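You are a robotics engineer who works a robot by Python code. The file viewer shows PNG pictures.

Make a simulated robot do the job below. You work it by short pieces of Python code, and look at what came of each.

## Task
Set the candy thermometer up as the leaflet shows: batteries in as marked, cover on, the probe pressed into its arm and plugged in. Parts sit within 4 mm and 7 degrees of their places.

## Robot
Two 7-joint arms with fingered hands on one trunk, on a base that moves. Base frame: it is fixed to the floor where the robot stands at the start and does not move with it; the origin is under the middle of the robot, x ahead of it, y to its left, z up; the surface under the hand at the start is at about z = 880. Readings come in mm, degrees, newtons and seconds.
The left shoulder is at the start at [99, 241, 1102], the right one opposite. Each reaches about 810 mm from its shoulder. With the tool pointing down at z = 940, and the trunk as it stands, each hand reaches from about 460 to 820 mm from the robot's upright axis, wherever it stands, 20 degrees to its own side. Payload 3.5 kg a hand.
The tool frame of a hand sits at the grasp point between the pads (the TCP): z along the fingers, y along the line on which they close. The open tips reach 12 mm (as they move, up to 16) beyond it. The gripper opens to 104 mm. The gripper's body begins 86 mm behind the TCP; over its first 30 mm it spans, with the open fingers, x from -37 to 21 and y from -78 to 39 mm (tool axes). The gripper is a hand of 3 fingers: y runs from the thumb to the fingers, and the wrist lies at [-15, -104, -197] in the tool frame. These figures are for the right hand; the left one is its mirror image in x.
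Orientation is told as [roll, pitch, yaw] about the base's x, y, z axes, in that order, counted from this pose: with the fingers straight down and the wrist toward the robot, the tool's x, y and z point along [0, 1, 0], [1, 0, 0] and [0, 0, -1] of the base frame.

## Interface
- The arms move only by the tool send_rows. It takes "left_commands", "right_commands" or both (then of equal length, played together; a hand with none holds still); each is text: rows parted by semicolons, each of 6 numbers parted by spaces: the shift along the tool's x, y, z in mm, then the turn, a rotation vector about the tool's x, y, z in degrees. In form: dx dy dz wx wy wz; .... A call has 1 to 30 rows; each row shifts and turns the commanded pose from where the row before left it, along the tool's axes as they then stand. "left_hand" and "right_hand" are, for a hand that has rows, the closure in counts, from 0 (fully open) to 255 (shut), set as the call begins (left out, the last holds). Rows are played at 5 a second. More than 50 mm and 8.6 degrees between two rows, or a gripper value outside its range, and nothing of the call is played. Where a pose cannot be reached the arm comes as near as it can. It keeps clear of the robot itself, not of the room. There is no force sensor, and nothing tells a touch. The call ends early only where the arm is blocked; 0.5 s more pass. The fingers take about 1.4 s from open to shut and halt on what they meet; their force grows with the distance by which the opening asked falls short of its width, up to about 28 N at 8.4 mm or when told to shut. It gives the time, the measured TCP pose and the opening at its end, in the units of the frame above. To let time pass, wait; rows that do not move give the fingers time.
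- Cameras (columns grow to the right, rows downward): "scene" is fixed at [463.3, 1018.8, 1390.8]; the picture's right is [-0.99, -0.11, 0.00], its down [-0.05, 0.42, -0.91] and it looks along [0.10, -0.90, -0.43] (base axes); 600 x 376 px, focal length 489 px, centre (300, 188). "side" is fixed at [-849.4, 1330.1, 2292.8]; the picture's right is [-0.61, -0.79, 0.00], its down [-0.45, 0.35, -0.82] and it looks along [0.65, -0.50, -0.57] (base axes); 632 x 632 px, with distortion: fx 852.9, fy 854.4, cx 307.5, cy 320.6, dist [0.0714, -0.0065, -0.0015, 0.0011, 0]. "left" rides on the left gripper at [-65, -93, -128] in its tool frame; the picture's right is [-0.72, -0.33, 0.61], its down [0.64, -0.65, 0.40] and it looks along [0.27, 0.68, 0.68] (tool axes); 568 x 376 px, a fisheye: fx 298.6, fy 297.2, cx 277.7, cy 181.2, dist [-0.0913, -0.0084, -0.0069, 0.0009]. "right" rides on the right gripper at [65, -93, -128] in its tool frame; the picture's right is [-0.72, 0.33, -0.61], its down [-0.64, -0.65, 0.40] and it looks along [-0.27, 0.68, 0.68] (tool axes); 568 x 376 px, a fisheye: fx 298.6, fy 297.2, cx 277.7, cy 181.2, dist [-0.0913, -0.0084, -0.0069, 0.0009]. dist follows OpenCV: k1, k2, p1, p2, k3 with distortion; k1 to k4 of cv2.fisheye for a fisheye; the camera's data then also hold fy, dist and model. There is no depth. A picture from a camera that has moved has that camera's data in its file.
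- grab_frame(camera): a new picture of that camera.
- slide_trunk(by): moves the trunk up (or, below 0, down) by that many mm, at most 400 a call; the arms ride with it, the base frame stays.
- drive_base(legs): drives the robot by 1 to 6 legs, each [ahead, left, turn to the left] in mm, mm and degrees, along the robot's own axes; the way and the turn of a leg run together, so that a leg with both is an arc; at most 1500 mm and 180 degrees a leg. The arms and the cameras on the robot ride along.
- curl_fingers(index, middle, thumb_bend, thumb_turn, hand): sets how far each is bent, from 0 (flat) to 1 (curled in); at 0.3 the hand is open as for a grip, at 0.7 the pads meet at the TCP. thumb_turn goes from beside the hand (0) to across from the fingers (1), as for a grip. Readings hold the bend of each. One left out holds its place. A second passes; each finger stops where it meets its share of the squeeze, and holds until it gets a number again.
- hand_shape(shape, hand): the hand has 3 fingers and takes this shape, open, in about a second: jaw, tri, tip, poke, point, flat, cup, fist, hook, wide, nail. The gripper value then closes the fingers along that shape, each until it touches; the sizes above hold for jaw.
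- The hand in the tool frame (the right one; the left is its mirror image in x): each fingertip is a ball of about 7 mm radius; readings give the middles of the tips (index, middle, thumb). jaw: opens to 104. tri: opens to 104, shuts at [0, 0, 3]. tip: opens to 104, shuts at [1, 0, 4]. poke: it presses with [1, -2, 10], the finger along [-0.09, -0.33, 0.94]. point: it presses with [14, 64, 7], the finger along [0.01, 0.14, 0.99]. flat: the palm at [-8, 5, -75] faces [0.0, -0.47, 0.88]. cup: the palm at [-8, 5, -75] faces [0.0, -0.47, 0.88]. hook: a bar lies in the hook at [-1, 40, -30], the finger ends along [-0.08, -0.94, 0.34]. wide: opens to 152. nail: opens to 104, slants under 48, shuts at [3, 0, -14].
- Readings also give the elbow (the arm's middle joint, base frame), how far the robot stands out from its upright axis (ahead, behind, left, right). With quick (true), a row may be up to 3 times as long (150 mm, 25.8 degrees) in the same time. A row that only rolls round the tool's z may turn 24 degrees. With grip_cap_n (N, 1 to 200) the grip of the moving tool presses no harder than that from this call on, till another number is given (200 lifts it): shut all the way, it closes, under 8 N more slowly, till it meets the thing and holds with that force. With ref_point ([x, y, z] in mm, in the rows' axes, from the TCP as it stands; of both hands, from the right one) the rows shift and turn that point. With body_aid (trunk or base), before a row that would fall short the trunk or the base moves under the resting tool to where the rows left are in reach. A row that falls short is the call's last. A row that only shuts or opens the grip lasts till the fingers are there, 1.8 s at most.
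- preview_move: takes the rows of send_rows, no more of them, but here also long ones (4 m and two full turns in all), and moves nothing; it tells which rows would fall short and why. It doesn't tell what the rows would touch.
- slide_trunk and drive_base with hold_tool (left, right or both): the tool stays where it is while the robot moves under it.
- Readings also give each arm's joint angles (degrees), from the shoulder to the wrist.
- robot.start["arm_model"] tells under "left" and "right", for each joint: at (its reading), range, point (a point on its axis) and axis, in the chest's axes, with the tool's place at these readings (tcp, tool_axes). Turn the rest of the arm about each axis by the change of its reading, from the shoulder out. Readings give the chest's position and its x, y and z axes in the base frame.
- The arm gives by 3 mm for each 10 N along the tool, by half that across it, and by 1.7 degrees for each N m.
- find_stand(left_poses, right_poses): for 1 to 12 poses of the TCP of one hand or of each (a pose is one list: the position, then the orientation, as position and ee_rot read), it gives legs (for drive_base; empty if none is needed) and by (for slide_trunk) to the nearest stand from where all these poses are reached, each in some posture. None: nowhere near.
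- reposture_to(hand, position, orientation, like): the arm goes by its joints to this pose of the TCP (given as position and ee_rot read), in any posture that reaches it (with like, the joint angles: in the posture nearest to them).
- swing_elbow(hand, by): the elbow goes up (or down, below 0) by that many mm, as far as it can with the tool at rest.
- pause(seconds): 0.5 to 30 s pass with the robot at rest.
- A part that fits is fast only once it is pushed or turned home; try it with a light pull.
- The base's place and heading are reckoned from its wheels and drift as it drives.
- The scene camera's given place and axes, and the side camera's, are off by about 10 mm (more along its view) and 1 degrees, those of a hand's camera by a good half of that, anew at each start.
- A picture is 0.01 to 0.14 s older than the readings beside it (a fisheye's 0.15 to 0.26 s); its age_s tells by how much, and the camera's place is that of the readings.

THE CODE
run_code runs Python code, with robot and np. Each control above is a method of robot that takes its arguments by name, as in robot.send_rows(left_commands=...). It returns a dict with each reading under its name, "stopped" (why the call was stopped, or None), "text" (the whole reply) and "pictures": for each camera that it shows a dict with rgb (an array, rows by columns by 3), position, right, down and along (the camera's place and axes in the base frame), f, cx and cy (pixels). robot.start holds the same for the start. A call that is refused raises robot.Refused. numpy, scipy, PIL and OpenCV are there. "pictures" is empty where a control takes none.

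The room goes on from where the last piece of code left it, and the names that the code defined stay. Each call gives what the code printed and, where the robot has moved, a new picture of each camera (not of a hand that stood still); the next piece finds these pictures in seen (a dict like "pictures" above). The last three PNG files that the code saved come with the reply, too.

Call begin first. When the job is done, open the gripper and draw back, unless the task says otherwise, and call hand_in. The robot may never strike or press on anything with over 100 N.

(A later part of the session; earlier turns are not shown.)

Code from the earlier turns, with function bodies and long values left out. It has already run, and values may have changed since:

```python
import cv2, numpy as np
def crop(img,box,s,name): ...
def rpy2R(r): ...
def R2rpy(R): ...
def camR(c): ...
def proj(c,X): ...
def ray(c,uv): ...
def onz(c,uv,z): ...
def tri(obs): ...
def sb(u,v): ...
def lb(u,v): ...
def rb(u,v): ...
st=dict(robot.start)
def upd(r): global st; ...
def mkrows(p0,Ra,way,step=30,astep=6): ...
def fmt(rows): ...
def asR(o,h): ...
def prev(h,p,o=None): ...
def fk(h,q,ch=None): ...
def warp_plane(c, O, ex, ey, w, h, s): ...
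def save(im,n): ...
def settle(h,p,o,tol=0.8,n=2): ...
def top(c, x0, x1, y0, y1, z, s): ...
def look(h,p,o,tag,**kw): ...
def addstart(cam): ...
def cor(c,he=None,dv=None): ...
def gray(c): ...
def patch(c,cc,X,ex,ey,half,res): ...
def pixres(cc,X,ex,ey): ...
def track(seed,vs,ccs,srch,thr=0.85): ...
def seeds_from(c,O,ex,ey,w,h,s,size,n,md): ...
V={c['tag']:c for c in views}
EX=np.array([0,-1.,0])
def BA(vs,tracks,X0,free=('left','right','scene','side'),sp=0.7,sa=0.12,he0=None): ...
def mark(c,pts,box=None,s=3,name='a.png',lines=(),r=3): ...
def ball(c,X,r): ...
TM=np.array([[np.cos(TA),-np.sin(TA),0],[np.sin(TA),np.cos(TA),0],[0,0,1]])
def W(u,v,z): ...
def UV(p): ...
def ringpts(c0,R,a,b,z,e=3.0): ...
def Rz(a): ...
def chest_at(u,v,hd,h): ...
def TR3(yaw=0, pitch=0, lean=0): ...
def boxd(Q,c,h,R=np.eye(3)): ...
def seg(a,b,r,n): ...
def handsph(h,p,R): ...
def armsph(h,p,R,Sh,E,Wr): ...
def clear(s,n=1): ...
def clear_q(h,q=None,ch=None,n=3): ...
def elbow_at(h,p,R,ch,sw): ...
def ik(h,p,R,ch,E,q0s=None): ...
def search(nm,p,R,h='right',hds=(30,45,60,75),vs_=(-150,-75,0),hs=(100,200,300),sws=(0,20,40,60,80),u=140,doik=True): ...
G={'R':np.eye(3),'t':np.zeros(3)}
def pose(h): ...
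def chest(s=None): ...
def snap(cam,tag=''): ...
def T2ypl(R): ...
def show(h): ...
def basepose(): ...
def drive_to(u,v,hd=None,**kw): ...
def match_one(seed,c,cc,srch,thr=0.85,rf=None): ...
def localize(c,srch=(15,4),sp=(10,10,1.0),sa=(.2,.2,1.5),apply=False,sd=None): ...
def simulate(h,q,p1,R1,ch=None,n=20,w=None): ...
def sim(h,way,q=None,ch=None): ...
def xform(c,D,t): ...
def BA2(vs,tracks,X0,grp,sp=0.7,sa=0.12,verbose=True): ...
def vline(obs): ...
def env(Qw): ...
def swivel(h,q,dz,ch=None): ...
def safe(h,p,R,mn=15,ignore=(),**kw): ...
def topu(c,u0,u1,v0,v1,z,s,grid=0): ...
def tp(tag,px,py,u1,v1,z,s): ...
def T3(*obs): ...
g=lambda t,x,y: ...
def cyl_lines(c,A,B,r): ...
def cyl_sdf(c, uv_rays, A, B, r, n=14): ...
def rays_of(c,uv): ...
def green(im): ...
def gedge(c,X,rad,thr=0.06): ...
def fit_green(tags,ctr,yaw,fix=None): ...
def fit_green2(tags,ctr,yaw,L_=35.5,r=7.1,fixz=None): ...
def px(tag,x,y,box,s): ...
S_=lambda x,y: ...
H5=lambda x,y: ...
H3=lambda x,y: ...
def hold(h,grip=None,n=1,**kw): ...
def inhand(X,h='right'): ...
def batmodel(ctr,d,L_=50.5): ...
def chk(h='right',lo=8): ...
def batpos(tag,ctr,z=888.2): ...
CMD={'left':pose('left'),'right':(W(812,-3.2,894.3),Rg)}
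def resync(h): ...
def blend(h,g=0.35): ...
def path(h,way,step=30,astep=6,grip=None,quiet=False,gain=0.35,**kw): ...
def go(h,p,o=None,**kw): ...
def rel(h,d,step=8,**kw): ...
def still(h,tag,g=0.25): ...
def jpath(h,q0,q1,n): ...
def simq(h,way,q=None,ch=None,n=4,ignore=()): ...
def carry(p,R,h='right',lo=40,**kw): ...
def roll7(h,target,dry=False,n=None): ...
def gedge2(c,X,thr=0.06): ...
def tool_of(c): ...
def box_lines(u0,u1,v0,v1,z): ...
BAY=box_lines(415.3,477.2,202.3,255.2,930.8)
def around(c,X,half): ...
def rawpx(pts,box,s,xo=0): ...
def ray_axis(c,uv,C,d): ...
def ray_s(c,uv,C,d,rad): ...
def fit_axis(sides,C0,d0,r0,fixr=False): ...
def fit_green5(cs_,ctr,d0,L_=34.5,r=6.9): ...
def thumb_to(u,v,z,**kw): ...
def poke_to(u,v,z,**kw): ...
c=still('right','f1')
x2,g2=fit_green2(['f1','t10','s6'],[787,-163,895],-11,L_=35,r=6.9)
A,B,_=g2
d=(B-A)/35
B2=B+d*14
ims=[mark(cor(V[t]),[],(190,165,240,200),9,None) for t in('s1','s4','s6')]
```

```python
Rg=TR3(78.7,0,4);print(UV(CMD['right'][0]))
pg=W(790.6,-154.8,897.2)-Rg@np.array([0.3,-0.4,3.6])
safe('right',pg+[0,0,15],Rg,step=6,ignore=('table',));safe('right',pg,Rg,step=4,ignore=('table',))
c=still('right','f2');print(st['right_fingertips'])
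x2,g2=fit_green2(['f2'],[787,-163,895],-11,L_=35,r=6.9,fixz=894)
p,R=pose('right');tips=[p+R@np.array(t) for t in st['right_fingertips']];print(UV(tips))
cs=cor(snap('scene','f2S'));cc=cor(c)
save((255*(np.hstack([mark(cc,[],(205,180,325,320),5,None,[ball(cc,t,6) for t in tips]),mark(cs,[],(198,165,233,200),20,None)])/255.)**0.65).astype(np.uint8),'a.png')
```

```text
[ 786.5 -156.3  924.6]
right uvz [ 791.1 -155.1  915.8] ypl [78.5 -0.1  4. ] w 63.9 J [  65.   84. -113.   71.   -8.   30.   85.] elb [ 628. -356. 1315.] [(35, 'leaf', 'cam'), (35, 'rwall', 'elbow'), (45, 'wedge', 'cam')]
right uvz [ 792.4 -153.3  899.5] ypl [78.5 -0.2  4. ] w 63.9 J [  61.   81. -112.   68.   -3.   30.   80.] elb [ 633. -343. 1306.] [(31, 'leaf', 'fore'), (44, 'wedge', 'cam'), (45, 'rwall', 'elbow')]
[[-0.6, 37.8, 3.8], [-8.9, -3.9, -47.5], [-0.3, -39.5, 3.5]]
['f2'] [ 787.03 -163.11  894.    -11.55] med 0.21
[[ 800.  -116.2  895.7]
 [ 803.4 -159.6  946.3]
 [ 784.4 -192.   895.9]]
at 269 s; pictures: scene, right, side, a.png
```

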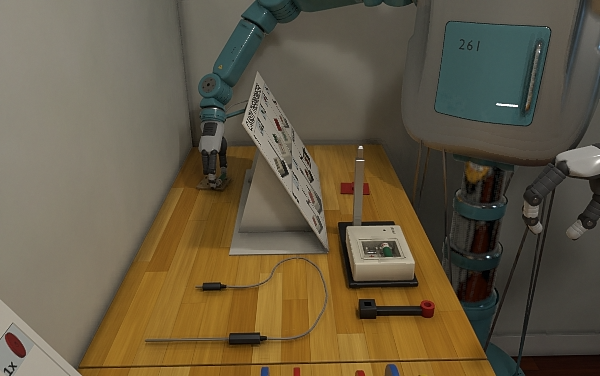

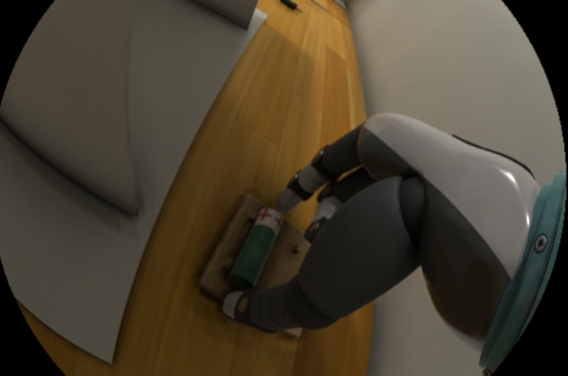

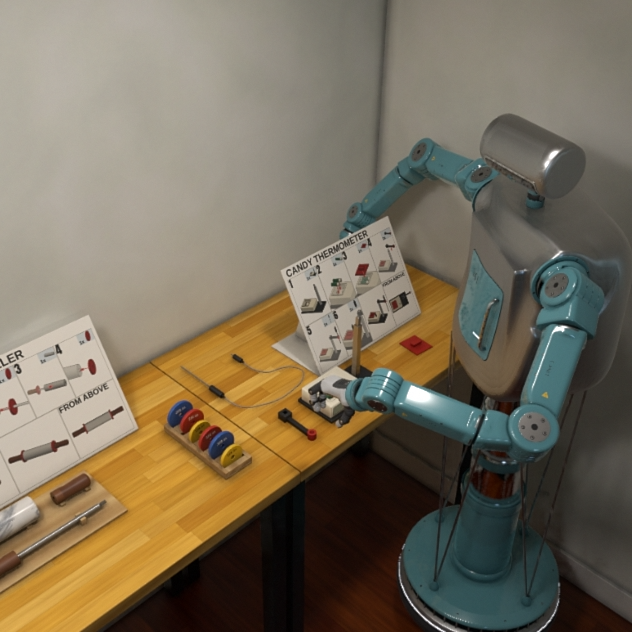

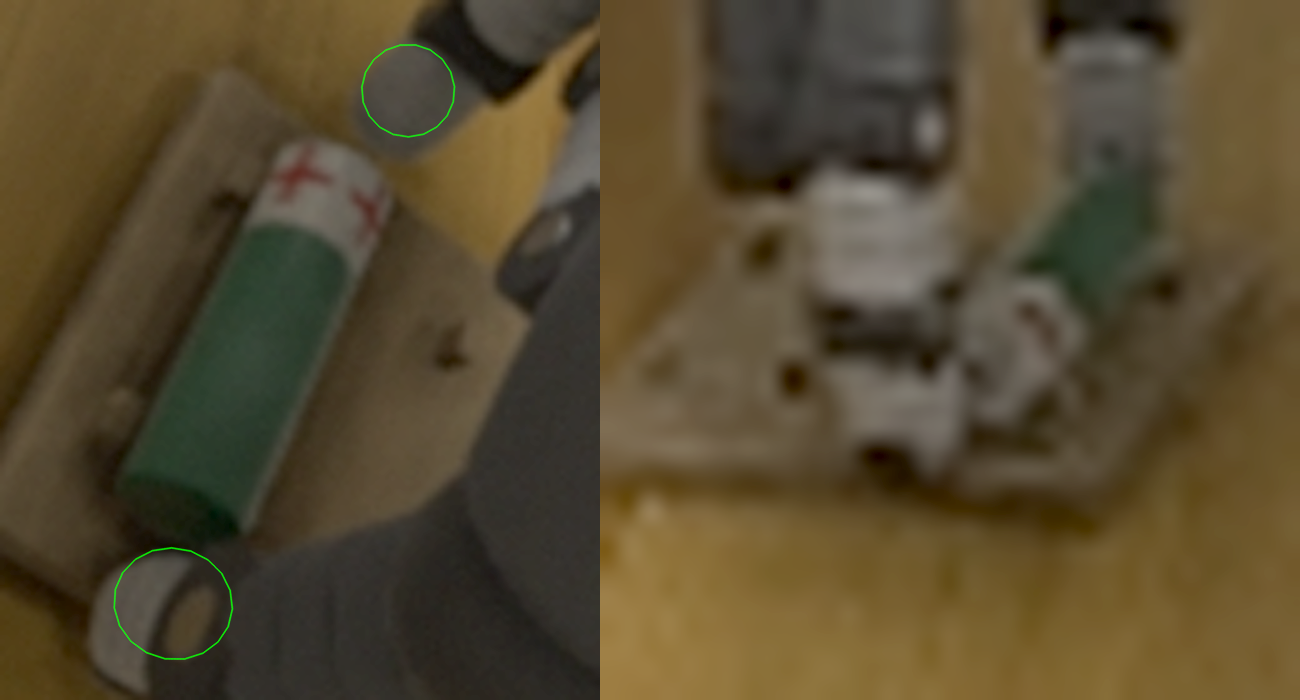

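```python
Rg=TR3(79.7,0,4)
go('right',CMD['right'][0]+TM@[-2.6,-0.3,-0.3],Rg,step=4,gain=0)
c=still('right','f3',0);print(st['right_fingertips'],UV(CMD['right'][0]))
x2,g2=fit_green2(['f3'],[787,-163,895],-11,L_=35,r=6.9,fixz=894)
p,R=pose('right');tips=[p+R@np.array(t) for t in st['right_fingertips']];print(UV(tips))
cs=cor(snap('scene','f3S'));cc=cor(c);A,B,_=g2;B2=B+(B-A)/35*14
save((255*(np.hstack([mark(cc,[],(205,180,325,320),5,None,[ball(cc,t,6) for t in tips]),mark(cs,[],(198,165,233,200),20,None,[ball(cs,t,6) for t in tips]+cyl_lines(cs,A,B2,7))])/255.)**0.65).astype(np.uint8),'a.png')
```

```text
right uvz [ 789.3 -154.4  900.6] ypl [79.7 -0.1  4. ] w 63.9 J [  61.   81. -112.   68.   -4.   31.   80.] elb [ 633. -343. 1306.] [(31, 'leaf', 'fore'), (45, 'rwall', 'elbow'), (45, 'wedge', 'cam')]
[[-0.6, 37.8, 3.8], [-8.9, -3.9, -47.5], [-0.3, -39.5, 3.5]] [ 789.2 -154.2  899.8]
['f3'] [ 788.26 -163.04  894.    -11.54] med 0.18
[[ 796.3 -117.4  896.7]
 [ 800.5 -160.6  947.3]
 [ 782.3 -193.4  896.9]]
at 270 s; pictures: scene, side, a.png
```

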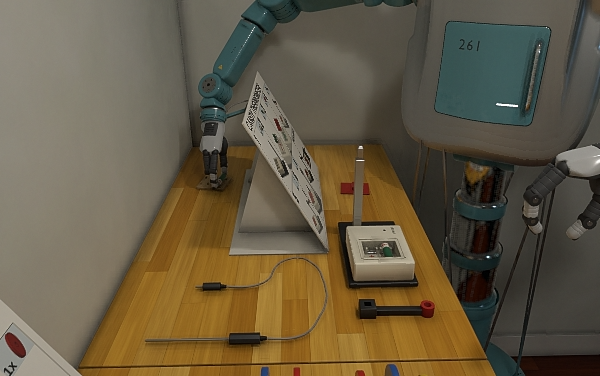

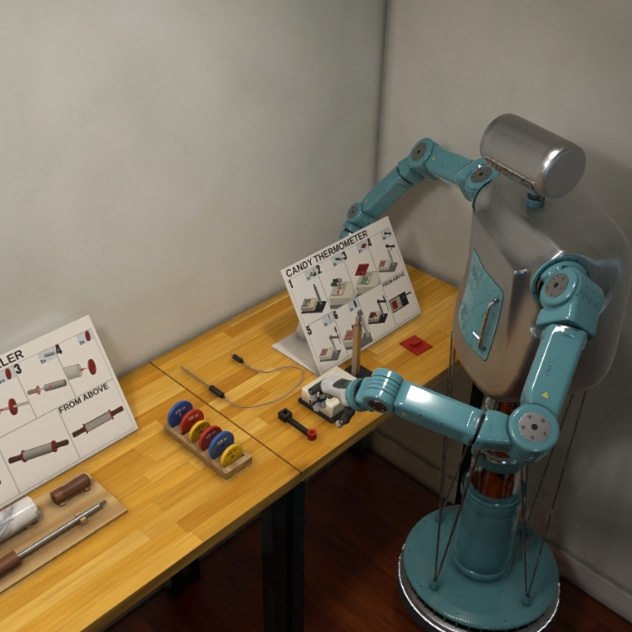

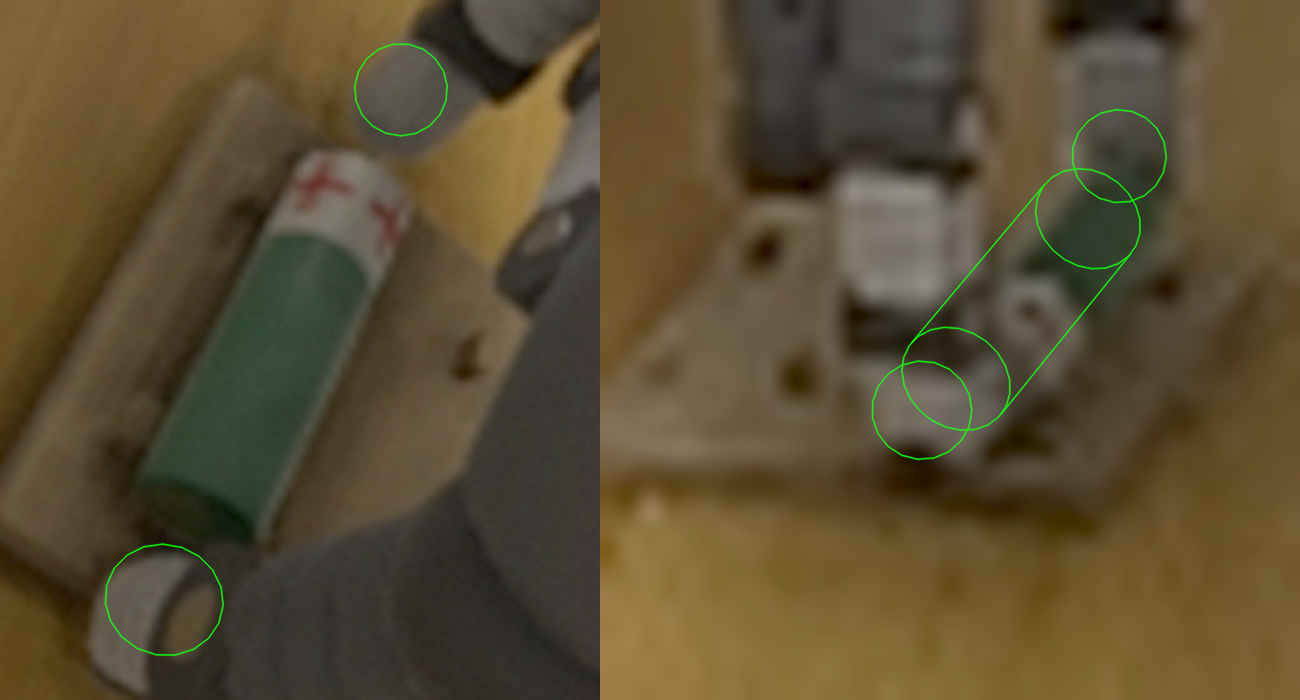

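```python
hold('right',255,grip_cap_n=10);hold('right',n=2)
still('right','f4',0)
rel('right',[0,0,15],step=4);print(st['right_fingertips'])
still('right','f5')
p,R=CMD['right']
path('right',[(p+TM@np.array(d,float),R) for d in([6,0,0],[-3,0,4],[0,8,0],[0,-4,4],[0,0,0])],step=20);print(st['right_fingertips'])
still('right','f6')
save((255*(np.hstack([mark(cor(V[t]),[],(210,180,320,320),4,None) for t in('f4','f5','f6')])/255.)**0.65).astype(np.uint8),'a.png')
```

```text
right w 45.9 [[0.0, 28.8, 4.2], [-9.4, -4.1, -49.4], [0.1, -31.4, 2.9]]
right w 44.9 [[0.0, 28.8, 4.2], [-9.2, -4.8, -57.0], [0.1, -31.4, 2.9]]
right uvz [ 788.7 -154.4  915. ] ypl [79.8 -0.1  4. ] w 44.7 J [  64.   83. -113.   72.   -9.   30.   84.] elb [ 633. -354. 1312.] [(34, 'leaf', 'cam'), (36, 'rwall', 'elbow'), (44, 'wedge', 'cam')]
[[0.0, 28.8, 4.2], [-8.6, -3.3, -57.7], [-1.3, -31.5, 3.2]]
right uvz [ 788.5 -154.9  914.6] ypl [79.9 -0.1  4. ] w 44.7 J [  64.   83. -112.   72.   -9.   30.   84.] elb [ 630. -353. 1314.] [(34, 'leaf', 'cam'), (36, 'rwall', 'elbow'), (45, 'wedge', 'cam')]
[[0.0, 28.8, 4.2], [-8.6, -3.3, -57.7], [-1.3, -31.5, 3.2]]
at 277 s; pictures: scene, right, side, a.png
```

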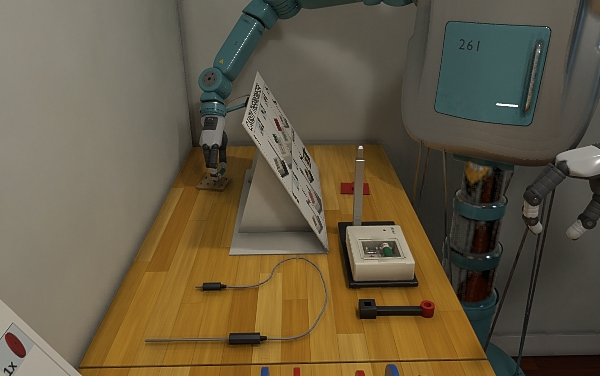

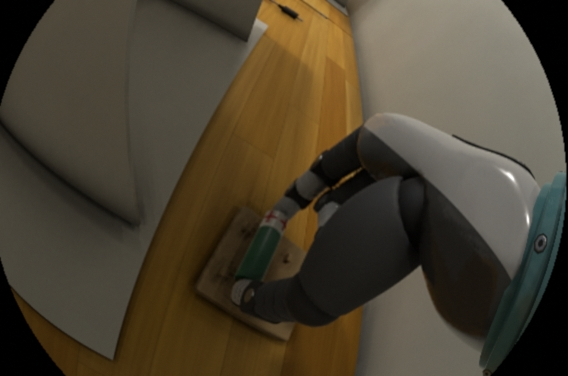

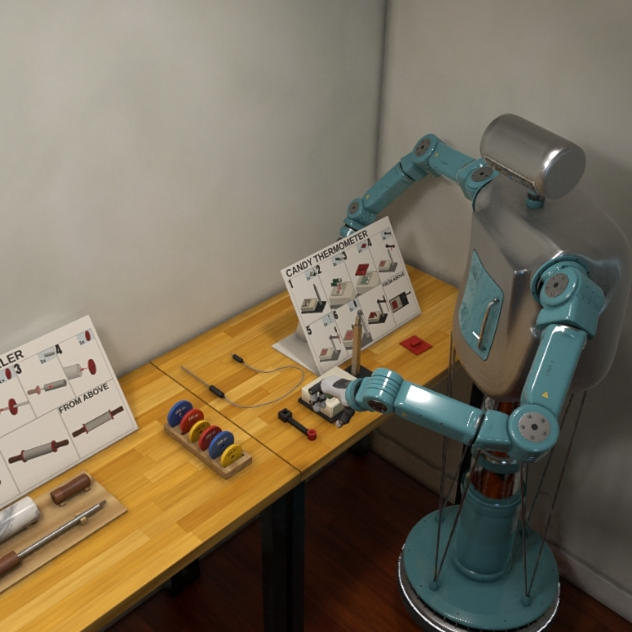

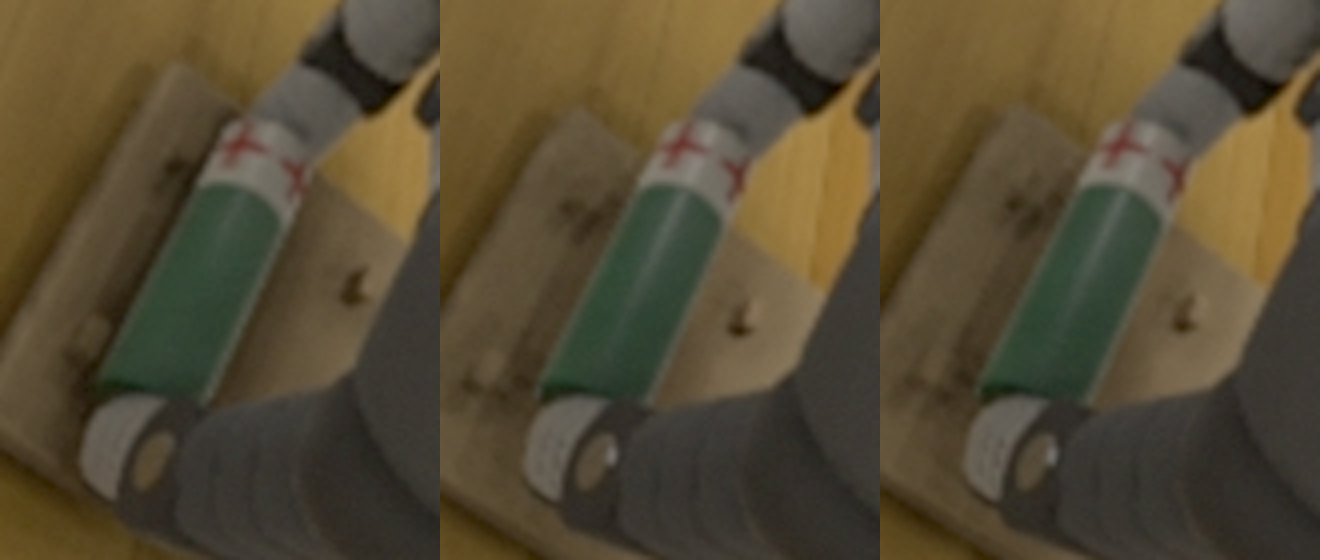

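```python
carry(W(794,-90,935),TR3(82,0,5),step=10)
carry(W(803,-10,960),TR3(85,0,6))
carry(W(803,0,1050),TR3(87,0,5))
carry(W(790,10,1200),TR3(95,0,3))
carry(W(720,30,1250),TR3(110,0))
way=[(W(620,120,1250),TR3(160,0)),(W(500,200,1200),TR3(215,0)),(W(458,229,1050),TR3(270,0)),(W(458,229,944),TR3(270,0))]
q=sim('right',[(W(620,20,1260),TR3(160,0))])
for v in(0,40):
    print(v);sim('right',way[1:],q,chest_at(135,v,55,250))
```

```text
right uvz [795.  -89.  936.3] ypl [82.   0.2  5. ] w 44.7 J [  72.   78. -114.   71.  -23.   32.  100.] elb [ 638. -325. 1312.] [(35, 'leaf', 'cam'), (49, 'wedge', 'cam'), (52, 'back', 'wrist')]
right uvz [803.3 -11.3 958.3] ypl [84.6  0.2  5.8] w 44.7 J [  79.   68. -115.   64.  -30.   35.  112.] elb [ 655. -271. 1310.] [(36, 'back', 'wrist'), (36, 'leaf', 'cam'), (72, 'wedge', 'cam')]
right uvz [ 803.1   -0.7 1050.6] ypl [86.9  0.1  5.1] w 44.7 J [  99.   74. -122.   74.  -45.   42.  126.] elb [ 652. -294. 1352.] [(34, 'back', 'wrist'), (46, 'leaf', 'cam'), (94, 'rwall', 'elbow')]
right uvz [ 790.2    9.2 1201.8] ypl [95.2 -0.2  3.2] w 44.7 J [ 118.   76. -115.   78.  -57.   65.  136.] elb [ 644. -307. 1387.] [(39, 'back', 'wrist'), (81, 'rwall', 'elbow'), (127, 'leaf', 'fing')]
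right uvz [ 718.5   31.3 1248.6] ypl [109.9   0.2  -0. ] w 44.7 J [ 122.   75. -111.   89.  -58.   71.  137.] elb [ 645. -307. 1400.] [(81, 'rwall', 'elbow'), (94, 'back', 'wrist'), (131, 'leaf', 'fing')]
 sim [ 620.   20. 1260.] [ 119.   67. -107.   93.  -43.   90.  103.] err 0 elb [ 652. -269. 1415.] min (82, 'rwall', 'elbow') end [(120, 'rwall', 'elbow'), (141, 'back', 'wrist')]
0
 sim [ 500.  200. 1200.] [ 108.   39. -104.   93.  -43.   97.   73.] err 0 elb [ 631.   -2. 1414.] min (129, 'wedge', 'fing') end [(165, 'wedge', 'fing'), (168, 'leaf', 'fing')]
 sim [ 458.  229. 1050.] [  92.   16. -111.   87.  -68.  100.   33.] err 0 elb [ 571.  104. 1344.] min (72, 'post', 'fing') end [(72, 'post', 'fing'), (146, 'body', 'fing')]
 sim [458. 229. 944.] [  81.   11. -116.   74.  -76.   93.   28.] err 0 elb [ 547.  115. 1281.] min (40, 'body', 'fing') end [(40, 'body', 'fing'), (69, 'post', 'fing')]
40
 sim [ 500.  200. 1200.] [ 109.   46. -104.  102.  -43.   96.   75.] err 0 elb [ 643.    1. 1414.] min (129, 'wedge', 'fing') end [(165, 'wedge', 'fing'), (168, 'leaf', 'fing')]
 sim [ 458.  229. 1050.] [  93.   22. -111.   98.  -69.   98.   38.] err 0 elb [ 593.  119. 1347.] min (72, 'post', 'fing') end [(72, 'post', 'fing'), (146, 'body', 'fing')]
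 sim [458. 229. 944.] [  82.   17. -117.   86.  -78.   90.   33.] err 0 elb [ 572.  131. 1285.] min (40, 'body', 'fing') end [(40, 'body', 'fing'), (69, 'post', 'fing')]
at 286 s; pictures: scene, right, side
```

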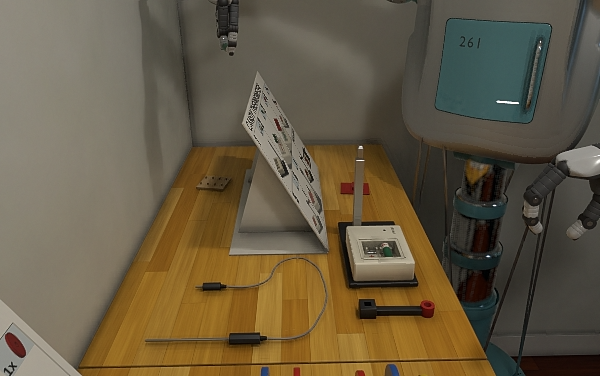

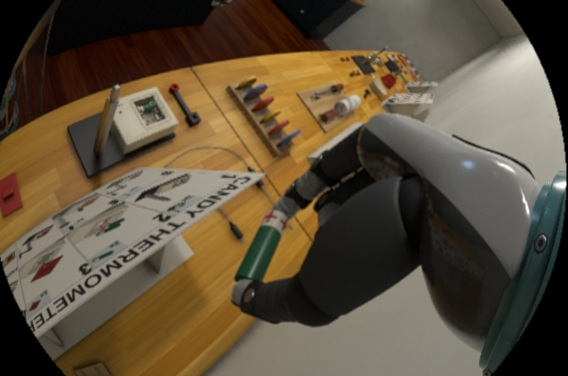

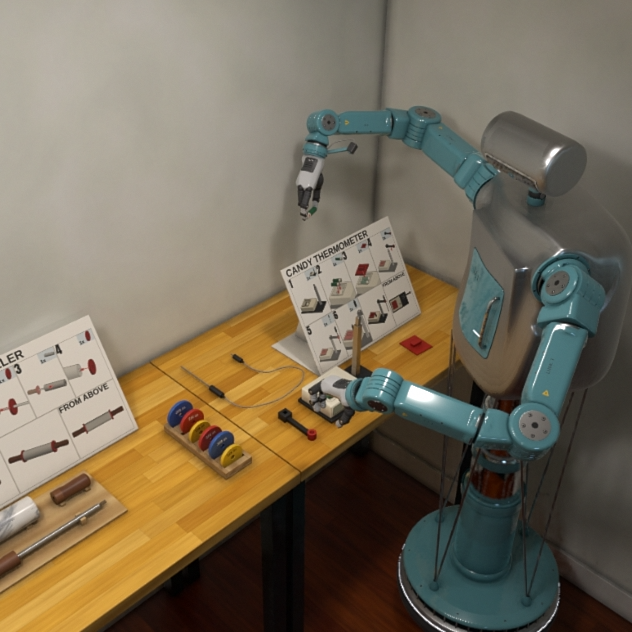

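```python
carry(W(620,20,1260),TR3(160,0))
drive_to(128,5);resync('left');resync('right');chk('right',40)
carry(W(500,200,1200),TR3(215,0))
carry(W(458,235,1060),TR3(270,0))
c=still('right','j0');localize(c,srch=(12,4),sp=(8,8,1),sa=(.2,.2,1.0))
cl=snap('left','j0L');localize(cl,srch=(12,4),sp=(8,8,1),sa=(.2,.2,1.0))
```

```text
right uvz [ 619.9   21.1 1260.5] ypl [160.1  -0.2   0. ] w 44.7 J [ 118.   67. -105.   93.  -43.   90.  104.] elb [ 652. -266. 1412.] [(121, 'rwall', 'elbow'), (140, 'back', 'wrist'), (142, 'leaf', 'fing')]
base [124.3   2.2  54.9] [557.0, 240.0, 535.0, 573.0]
right uvz [ 499.1  202.3 1199.4] ypl [-144.8   -0.1   -0.3] w 44.7 J [ 106.   39. -102.   90.  -45.   99.   71.] elb [ 619.   -2. 1411.] [(166, 'wedge', 'fing'), (168, 'post', 'fing'), (169, 'leaf', 'fing')]
right uvz [ 458.3  234.8 1059.2] ypl [-90.4  -0.1   0.2] w 44.7 J [  91.   16. -108.   83.  -69.  104.   31.] elb [ 559.  101. 1343.] [(79, 'post', 'fing'), (155, 'body', 'fing'), (157, 'wedge', 'elbow')]
loc n 24 med 0.17 duvz [-0.78 -1.46 -0.33] rot [0.18 0.04 0.04]
loc n 6 med 0.12 duvz [-3.25 -2.03 -0.11] rot [-0.12  0.02 -0.03]
at 298 s; pictures: scene, right, left, side
```

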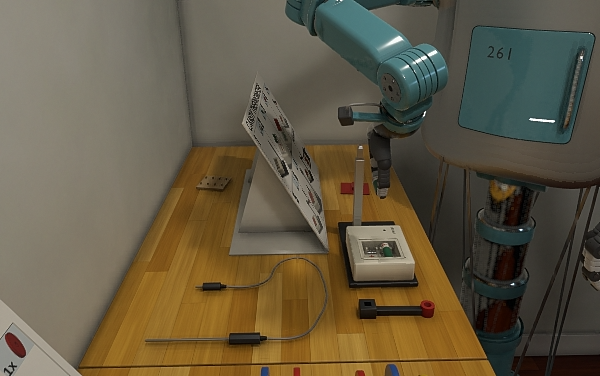

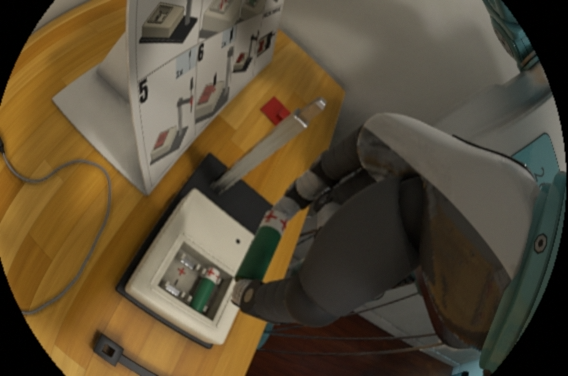

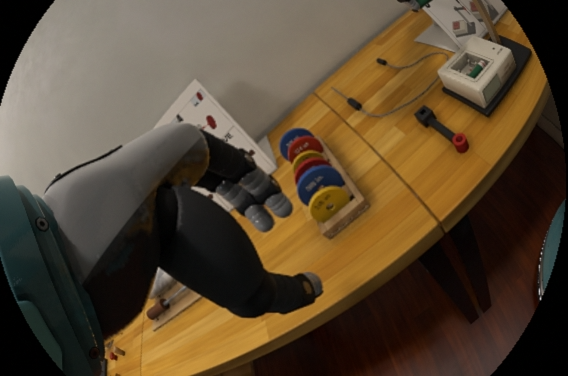

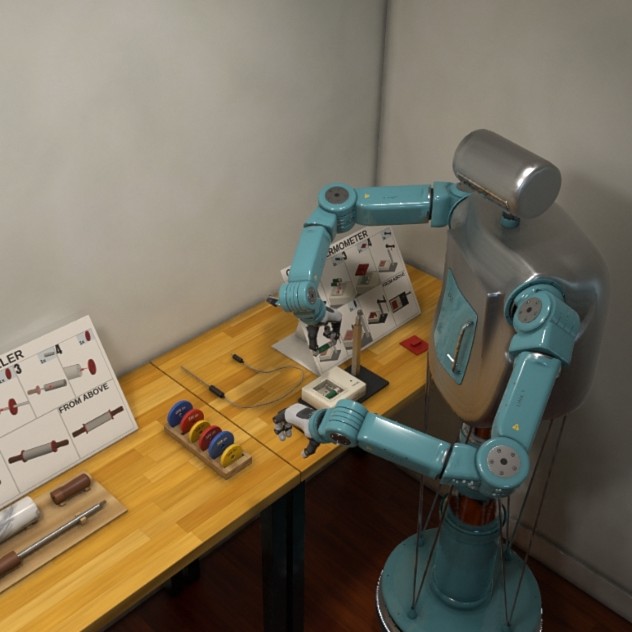

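```python
def shiftG(du,dv,dz=0):
    d=W(du,dv,dz);G['t']=G['t']+d
    for h in CMD:CMD[h]=(CMD[h][0]+d,CMD[h][1])
shiftG(-1.5,-1.6)
safe('left',W(350,310,975),TR3(-5,-20),step=20)
carry(W(458,229,985),TR3(270,0))
carry(W(458,228,952),TR3(270,0),step=8,ignore=('body',))
cr=still('right','j1');cl=snap('left','j1L');cs=snap('scene','j1S')
localize(cr,srch=(4,3),sp=(1.5,1.5,1.5),sa=(.2,.2,.2));localize(cl,srch=(6,3),sp=(3,3,3),sa=(.4,.4,.4))
A,B,r=fit_green5([cor(cr),cor(cl)],[458,236,945],[0,0],L_=35)
d=(B-A)/np.linalg.norm(B-A);Pp=A-d*13.7;print('plus end',UV(Pp),'minus end',UV(B));p,R=tool_of(cr);print('in hand',((Pp+B)/2-p)@R,UV(p))
ims=[mark(cor(c),[],around(cor(c),(Pp+B)/2-[0,0,8],55),6,None,cyl_lines(cor(c),Pp,B,7)+BAY) for c in(cr,cl)]
save((255*(np.hstack(ims)/255.)**0.75).astype(np.uint8),'a.png')
```

```text
left uvz [349.1 309.4 975.8] ypl [ -4.9 -19.9   0.1] w 43.3 J [ 22.  28. -52. 111.  39. -43.  -6.] elb [ -92.  328. 1109.] [(92, 'body', 'fing'), (111, 'table', 'fing'), (207, 'post', 'fing')]
right uvz [459.4 229.4 983.8] ypl [-89.9   0.    0.2] w 44.7 J [  83.   14. -112.   77.  -76.   98.   28.] elb [ 551.  104. 1298.] [(69, 'post', 'fing'), (80, 'body', 'fing'), (120, 'leaf', 'fing')]
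right uvz [458.4 228.9 952.6] ypl [-89.9   0.    0.2] w 44.7 J [  80.   12. -113.   73.  -78.   95.   26.] elb [ 537.  107. 1280.] [(49, 'body', 'fing'), (68, 'post', 'fing'), (99, 'table', 'fing')]
loc n 10 med 0.30 duvz [ 0.22 -1.83 -0.18] rot [0.44 0.06 0.03]
loc n 11 med 0.19 duvz [ 1.47  0.38 -1.35] rot [-0.23 -0.21 -0.21]
[458.69 233.66 948.85  -0.01   0.07] med 0.64
plus end [459.1 202.5 946.7] minus end [458.5 251.1 950. ]
in hand [0.1 0.2 3.8] [458.6 227.  952.2]
at 305 s; pictures: scene, right, left, side, a.png
```

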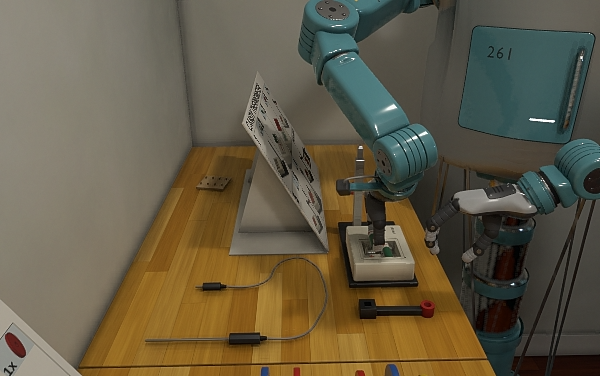

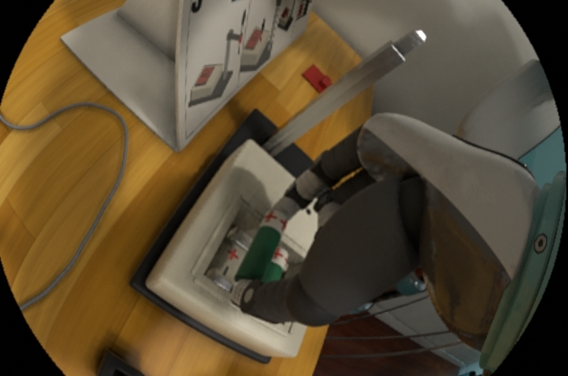

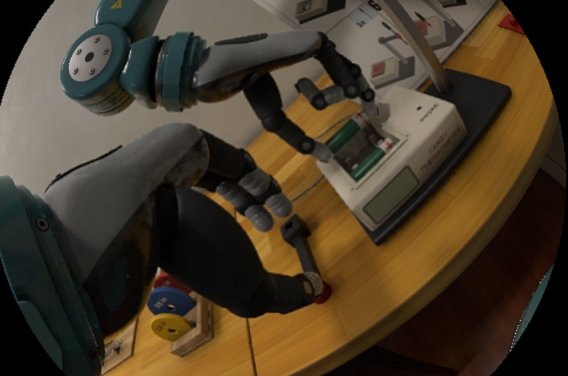

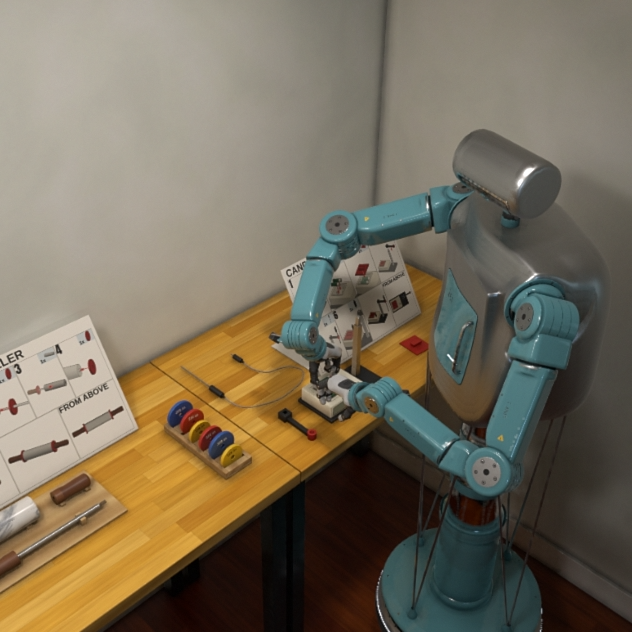

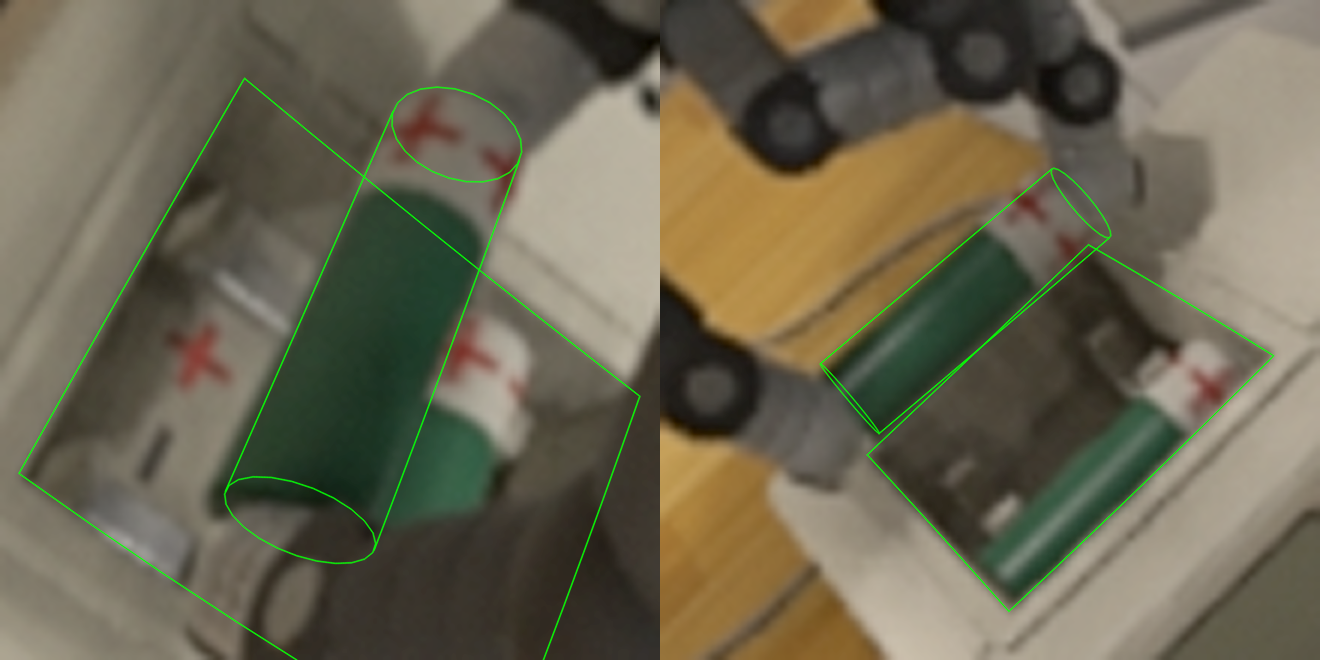

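```python
dvL=cl['dv']
hold('right',255,grip_cap_n=4);hold('right',n=2)
rel('right',[-0.3,2.4,-7.5],step=3,gain=0)
cr=still('right','j2',0);cl=snap('left','j2L');cl['dv']=dvL;localize(cl,srch=(3,),sp=(3,3,3),sa=(.4,.4,.4))
def sideview(c,u,v0,v1,z0,z1,s):
    im=warp_plane(c,W(u,v1,z1),TM@EX,[0,0,-1],v1-v0,z1-z0,s).copy();im=(255*(im/255.)**0.7).astype(np.uint8)
    for v in range(int(np.ceil(v0/5)*5),int(v1),5):
        x=int((v1-v)*s);cv2.line(im,(x,0),(x,10),(0,255,255),1)
        if v%10==0:cv2.putText(im,str(v),(x-12,24),0,0.4,(0,255,255),1)
    for z in range(int(np.ceil(z0/5)*5),int(z1),5):
        y=int((z1-z)*s);cv2.line(im,(0,y),(10,y),(0,255,255),1)
        if z%10==0:cv2.putText(im,str(z),(14,y+4),0,0.4,(0,255,255),1)
    return im
def slotview(cl):
    im=sideview(cor(cl),458.4,185,275,915,965,13)
    for v in(202.3,255.2):cv2.line(im,(int((275-v)*13),100),(int((275-v)*13),600),(0,255,0),1)
    cv2.line(im,(0,int((965-930.8)*13)),(1170,int((965-930.8)*13)),(0,255,0),1);return im
save(slotview(cl),'a.png')
mark(cor(cl),[],around(cor(cl),W(446,229,935),55),8,'b.png',BAY)
```

```text
right w 45.4 [[1.5, 28.9, 3.6], [-8.6, -3.3, -57.7], [-1.3, -31.5, 3.2]]
right w 45.9 [[0.1, 28.7, 4.1], [-8.8, -3.7, -56.0], [-1.3, -31.7, 2.6]]
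right uvz [457.9 230.7 945.1] ypl [-89.8   0.    0.2] w 45.9 J [  79.   12. -113.   71.  -78.   95.   25.] elb [ 534.  107. 1278.] [(41, 'body', 'fing'), (71, 'post', 'fing'), (91, 'table', 'fing')]
loc n 9 med 0.28 duvz [ 0.67  0.35 -0.84] rot [-0.16 -0.18 -0.13]
at 308 s; pictures: scene, right, side, a.png, b.png
```

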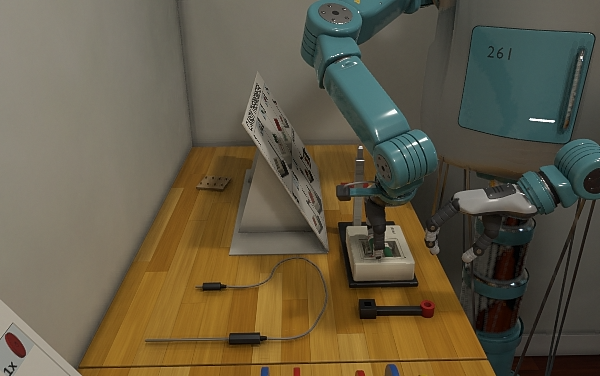

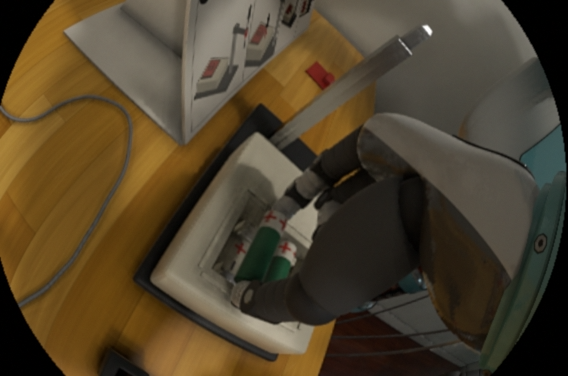

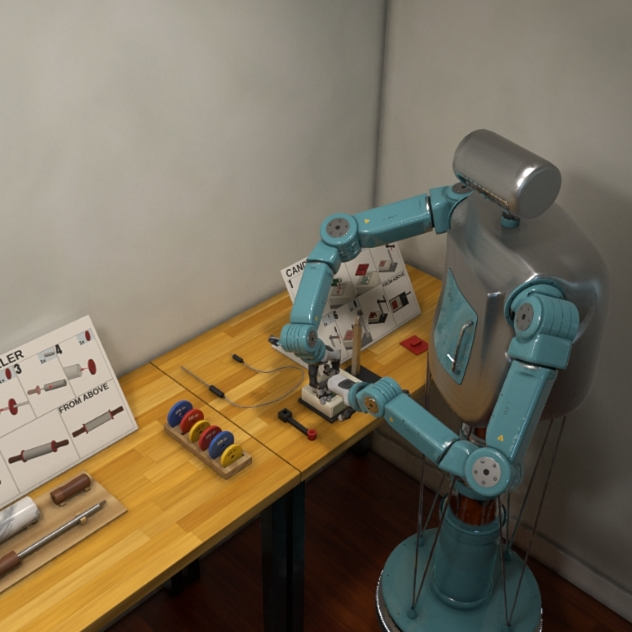

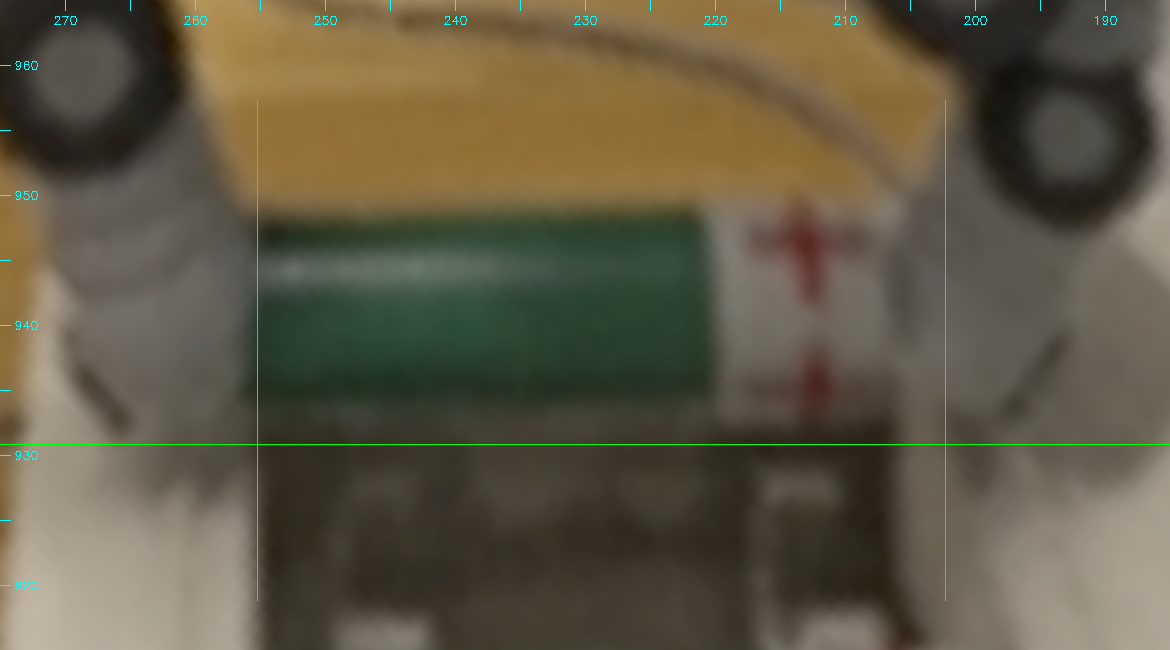

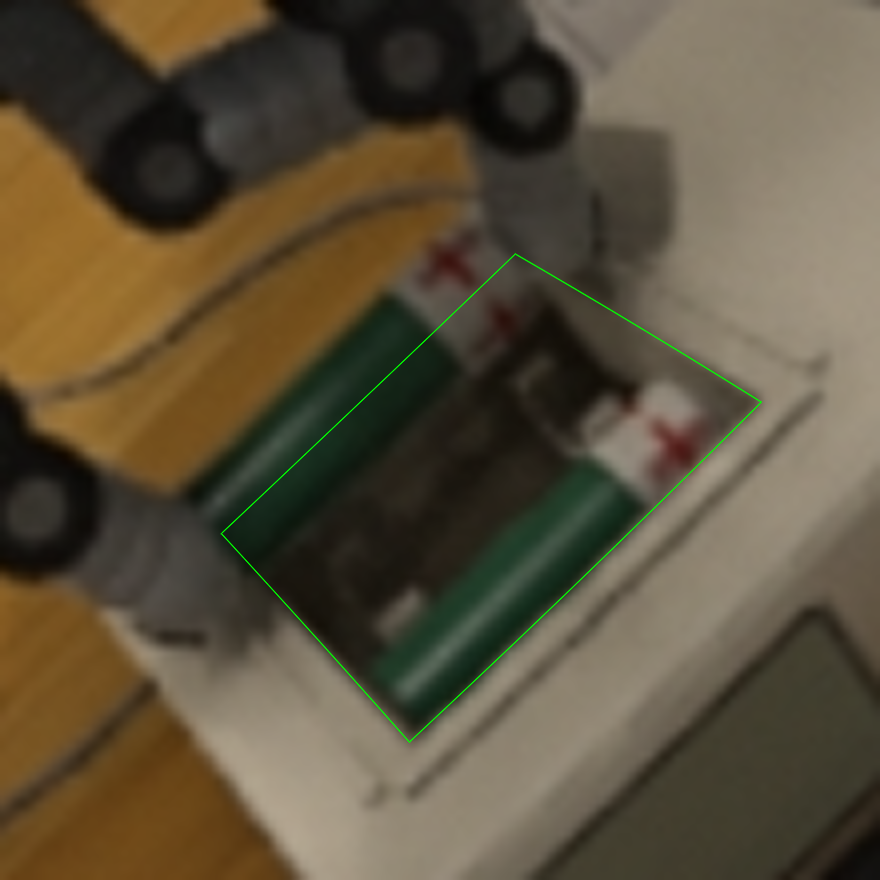

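```python
rel('right',[0,-1.6,-0.5],step=3,gain=0)
cr=still('right','j3',0);cl=snap('left','j3L');localize(cl,srch=(4,3),sp=(3,3,3),sa=(.4,.4,.4))
save(slotview(cl),'a.png')
```

```text
right uvz [458.2 229.4 944.6] ypl [-89.9   0.    0.3] w 45.8 J [  79.   12. -113.   72.  -78.   95.   25.] elb [ 534.  108. 1275.] [(41, 'body', 'fing'), (69, 'post', 'fing'), (91, 'table', 'fing')]
loc n 9 med 0.18 duvz [ 1.64  0.49 -1.58] rot [-0.27 -0.23 -0.22]
at 309 s; pictures: scene, side, a.png
```

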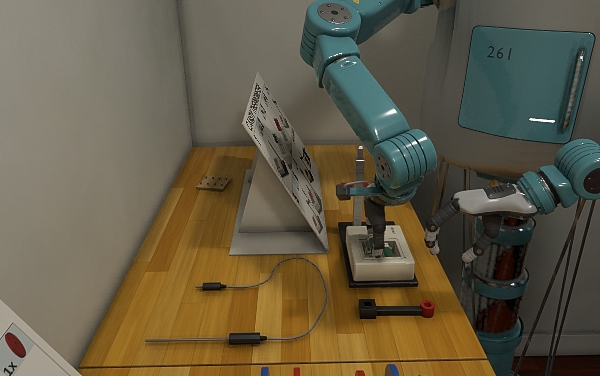

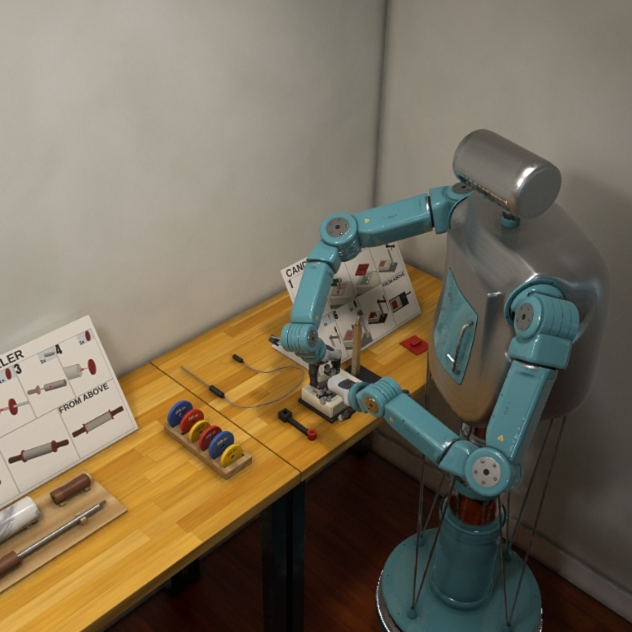

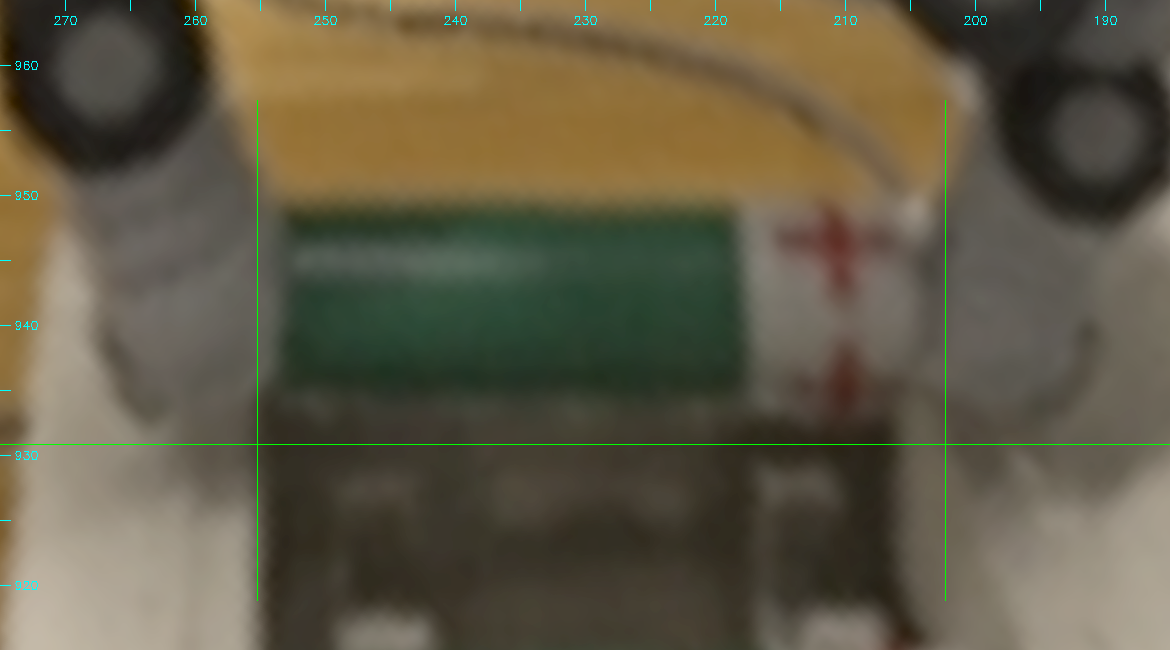

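```python
rel('right',[0,0.3,0],step=3,gain=0)
hold('right',105,grip_cap_n=200);upd(robot.pause(seconds=0.7))
rel('right',[0,0,45],step=10)
cr=still('right','j4');cl=snap('left','j4L');localize(cl,srch=(4,3),sp=(3,3,3),sa=(.4,.4,.4))
ims=[mark(cor(c),[],around(cor(c),W(446,229,925),50),6,None) for c in(cr,cl)]
save((255*(np.hstack(ims)/255.)**0.75).astype(np.uint8),'a.png')
```

```text
right uvz [458.2 229.5 944.6] ypl [-89.9   0.    0.2] w 45.8 J [  79.   12. -113.   72.  -78.   95.   25.] elb [ 534.  108. 1275.] [(41, 'body', 'fing'), (69, 'post', 'fing'), (91, 'table', 'fing')]
right w 62.7 [[0.2, 37.8, 3.8], [-8.5, -4.4, -48.5], [0.7, -39.0, 2.0]]
right uvz [458.9 228.5 989.7] ypl [-89.8   0.1   0.3] w 63.0 J [  86.   14. -113.   79.  -74.   97.   28.] elb [ 548.  102. 1309.] [(69, 'post', 'fing'), (86, 'body', 'fing'), (124, 'leaf', 'fing')]
loc n 9 med 0.18 duvz [-0.15  0.29 -0.5 ] rot [-0.12 -0.17 -0.03]
at 313 s; pictures: scene, right, side, a.png
```

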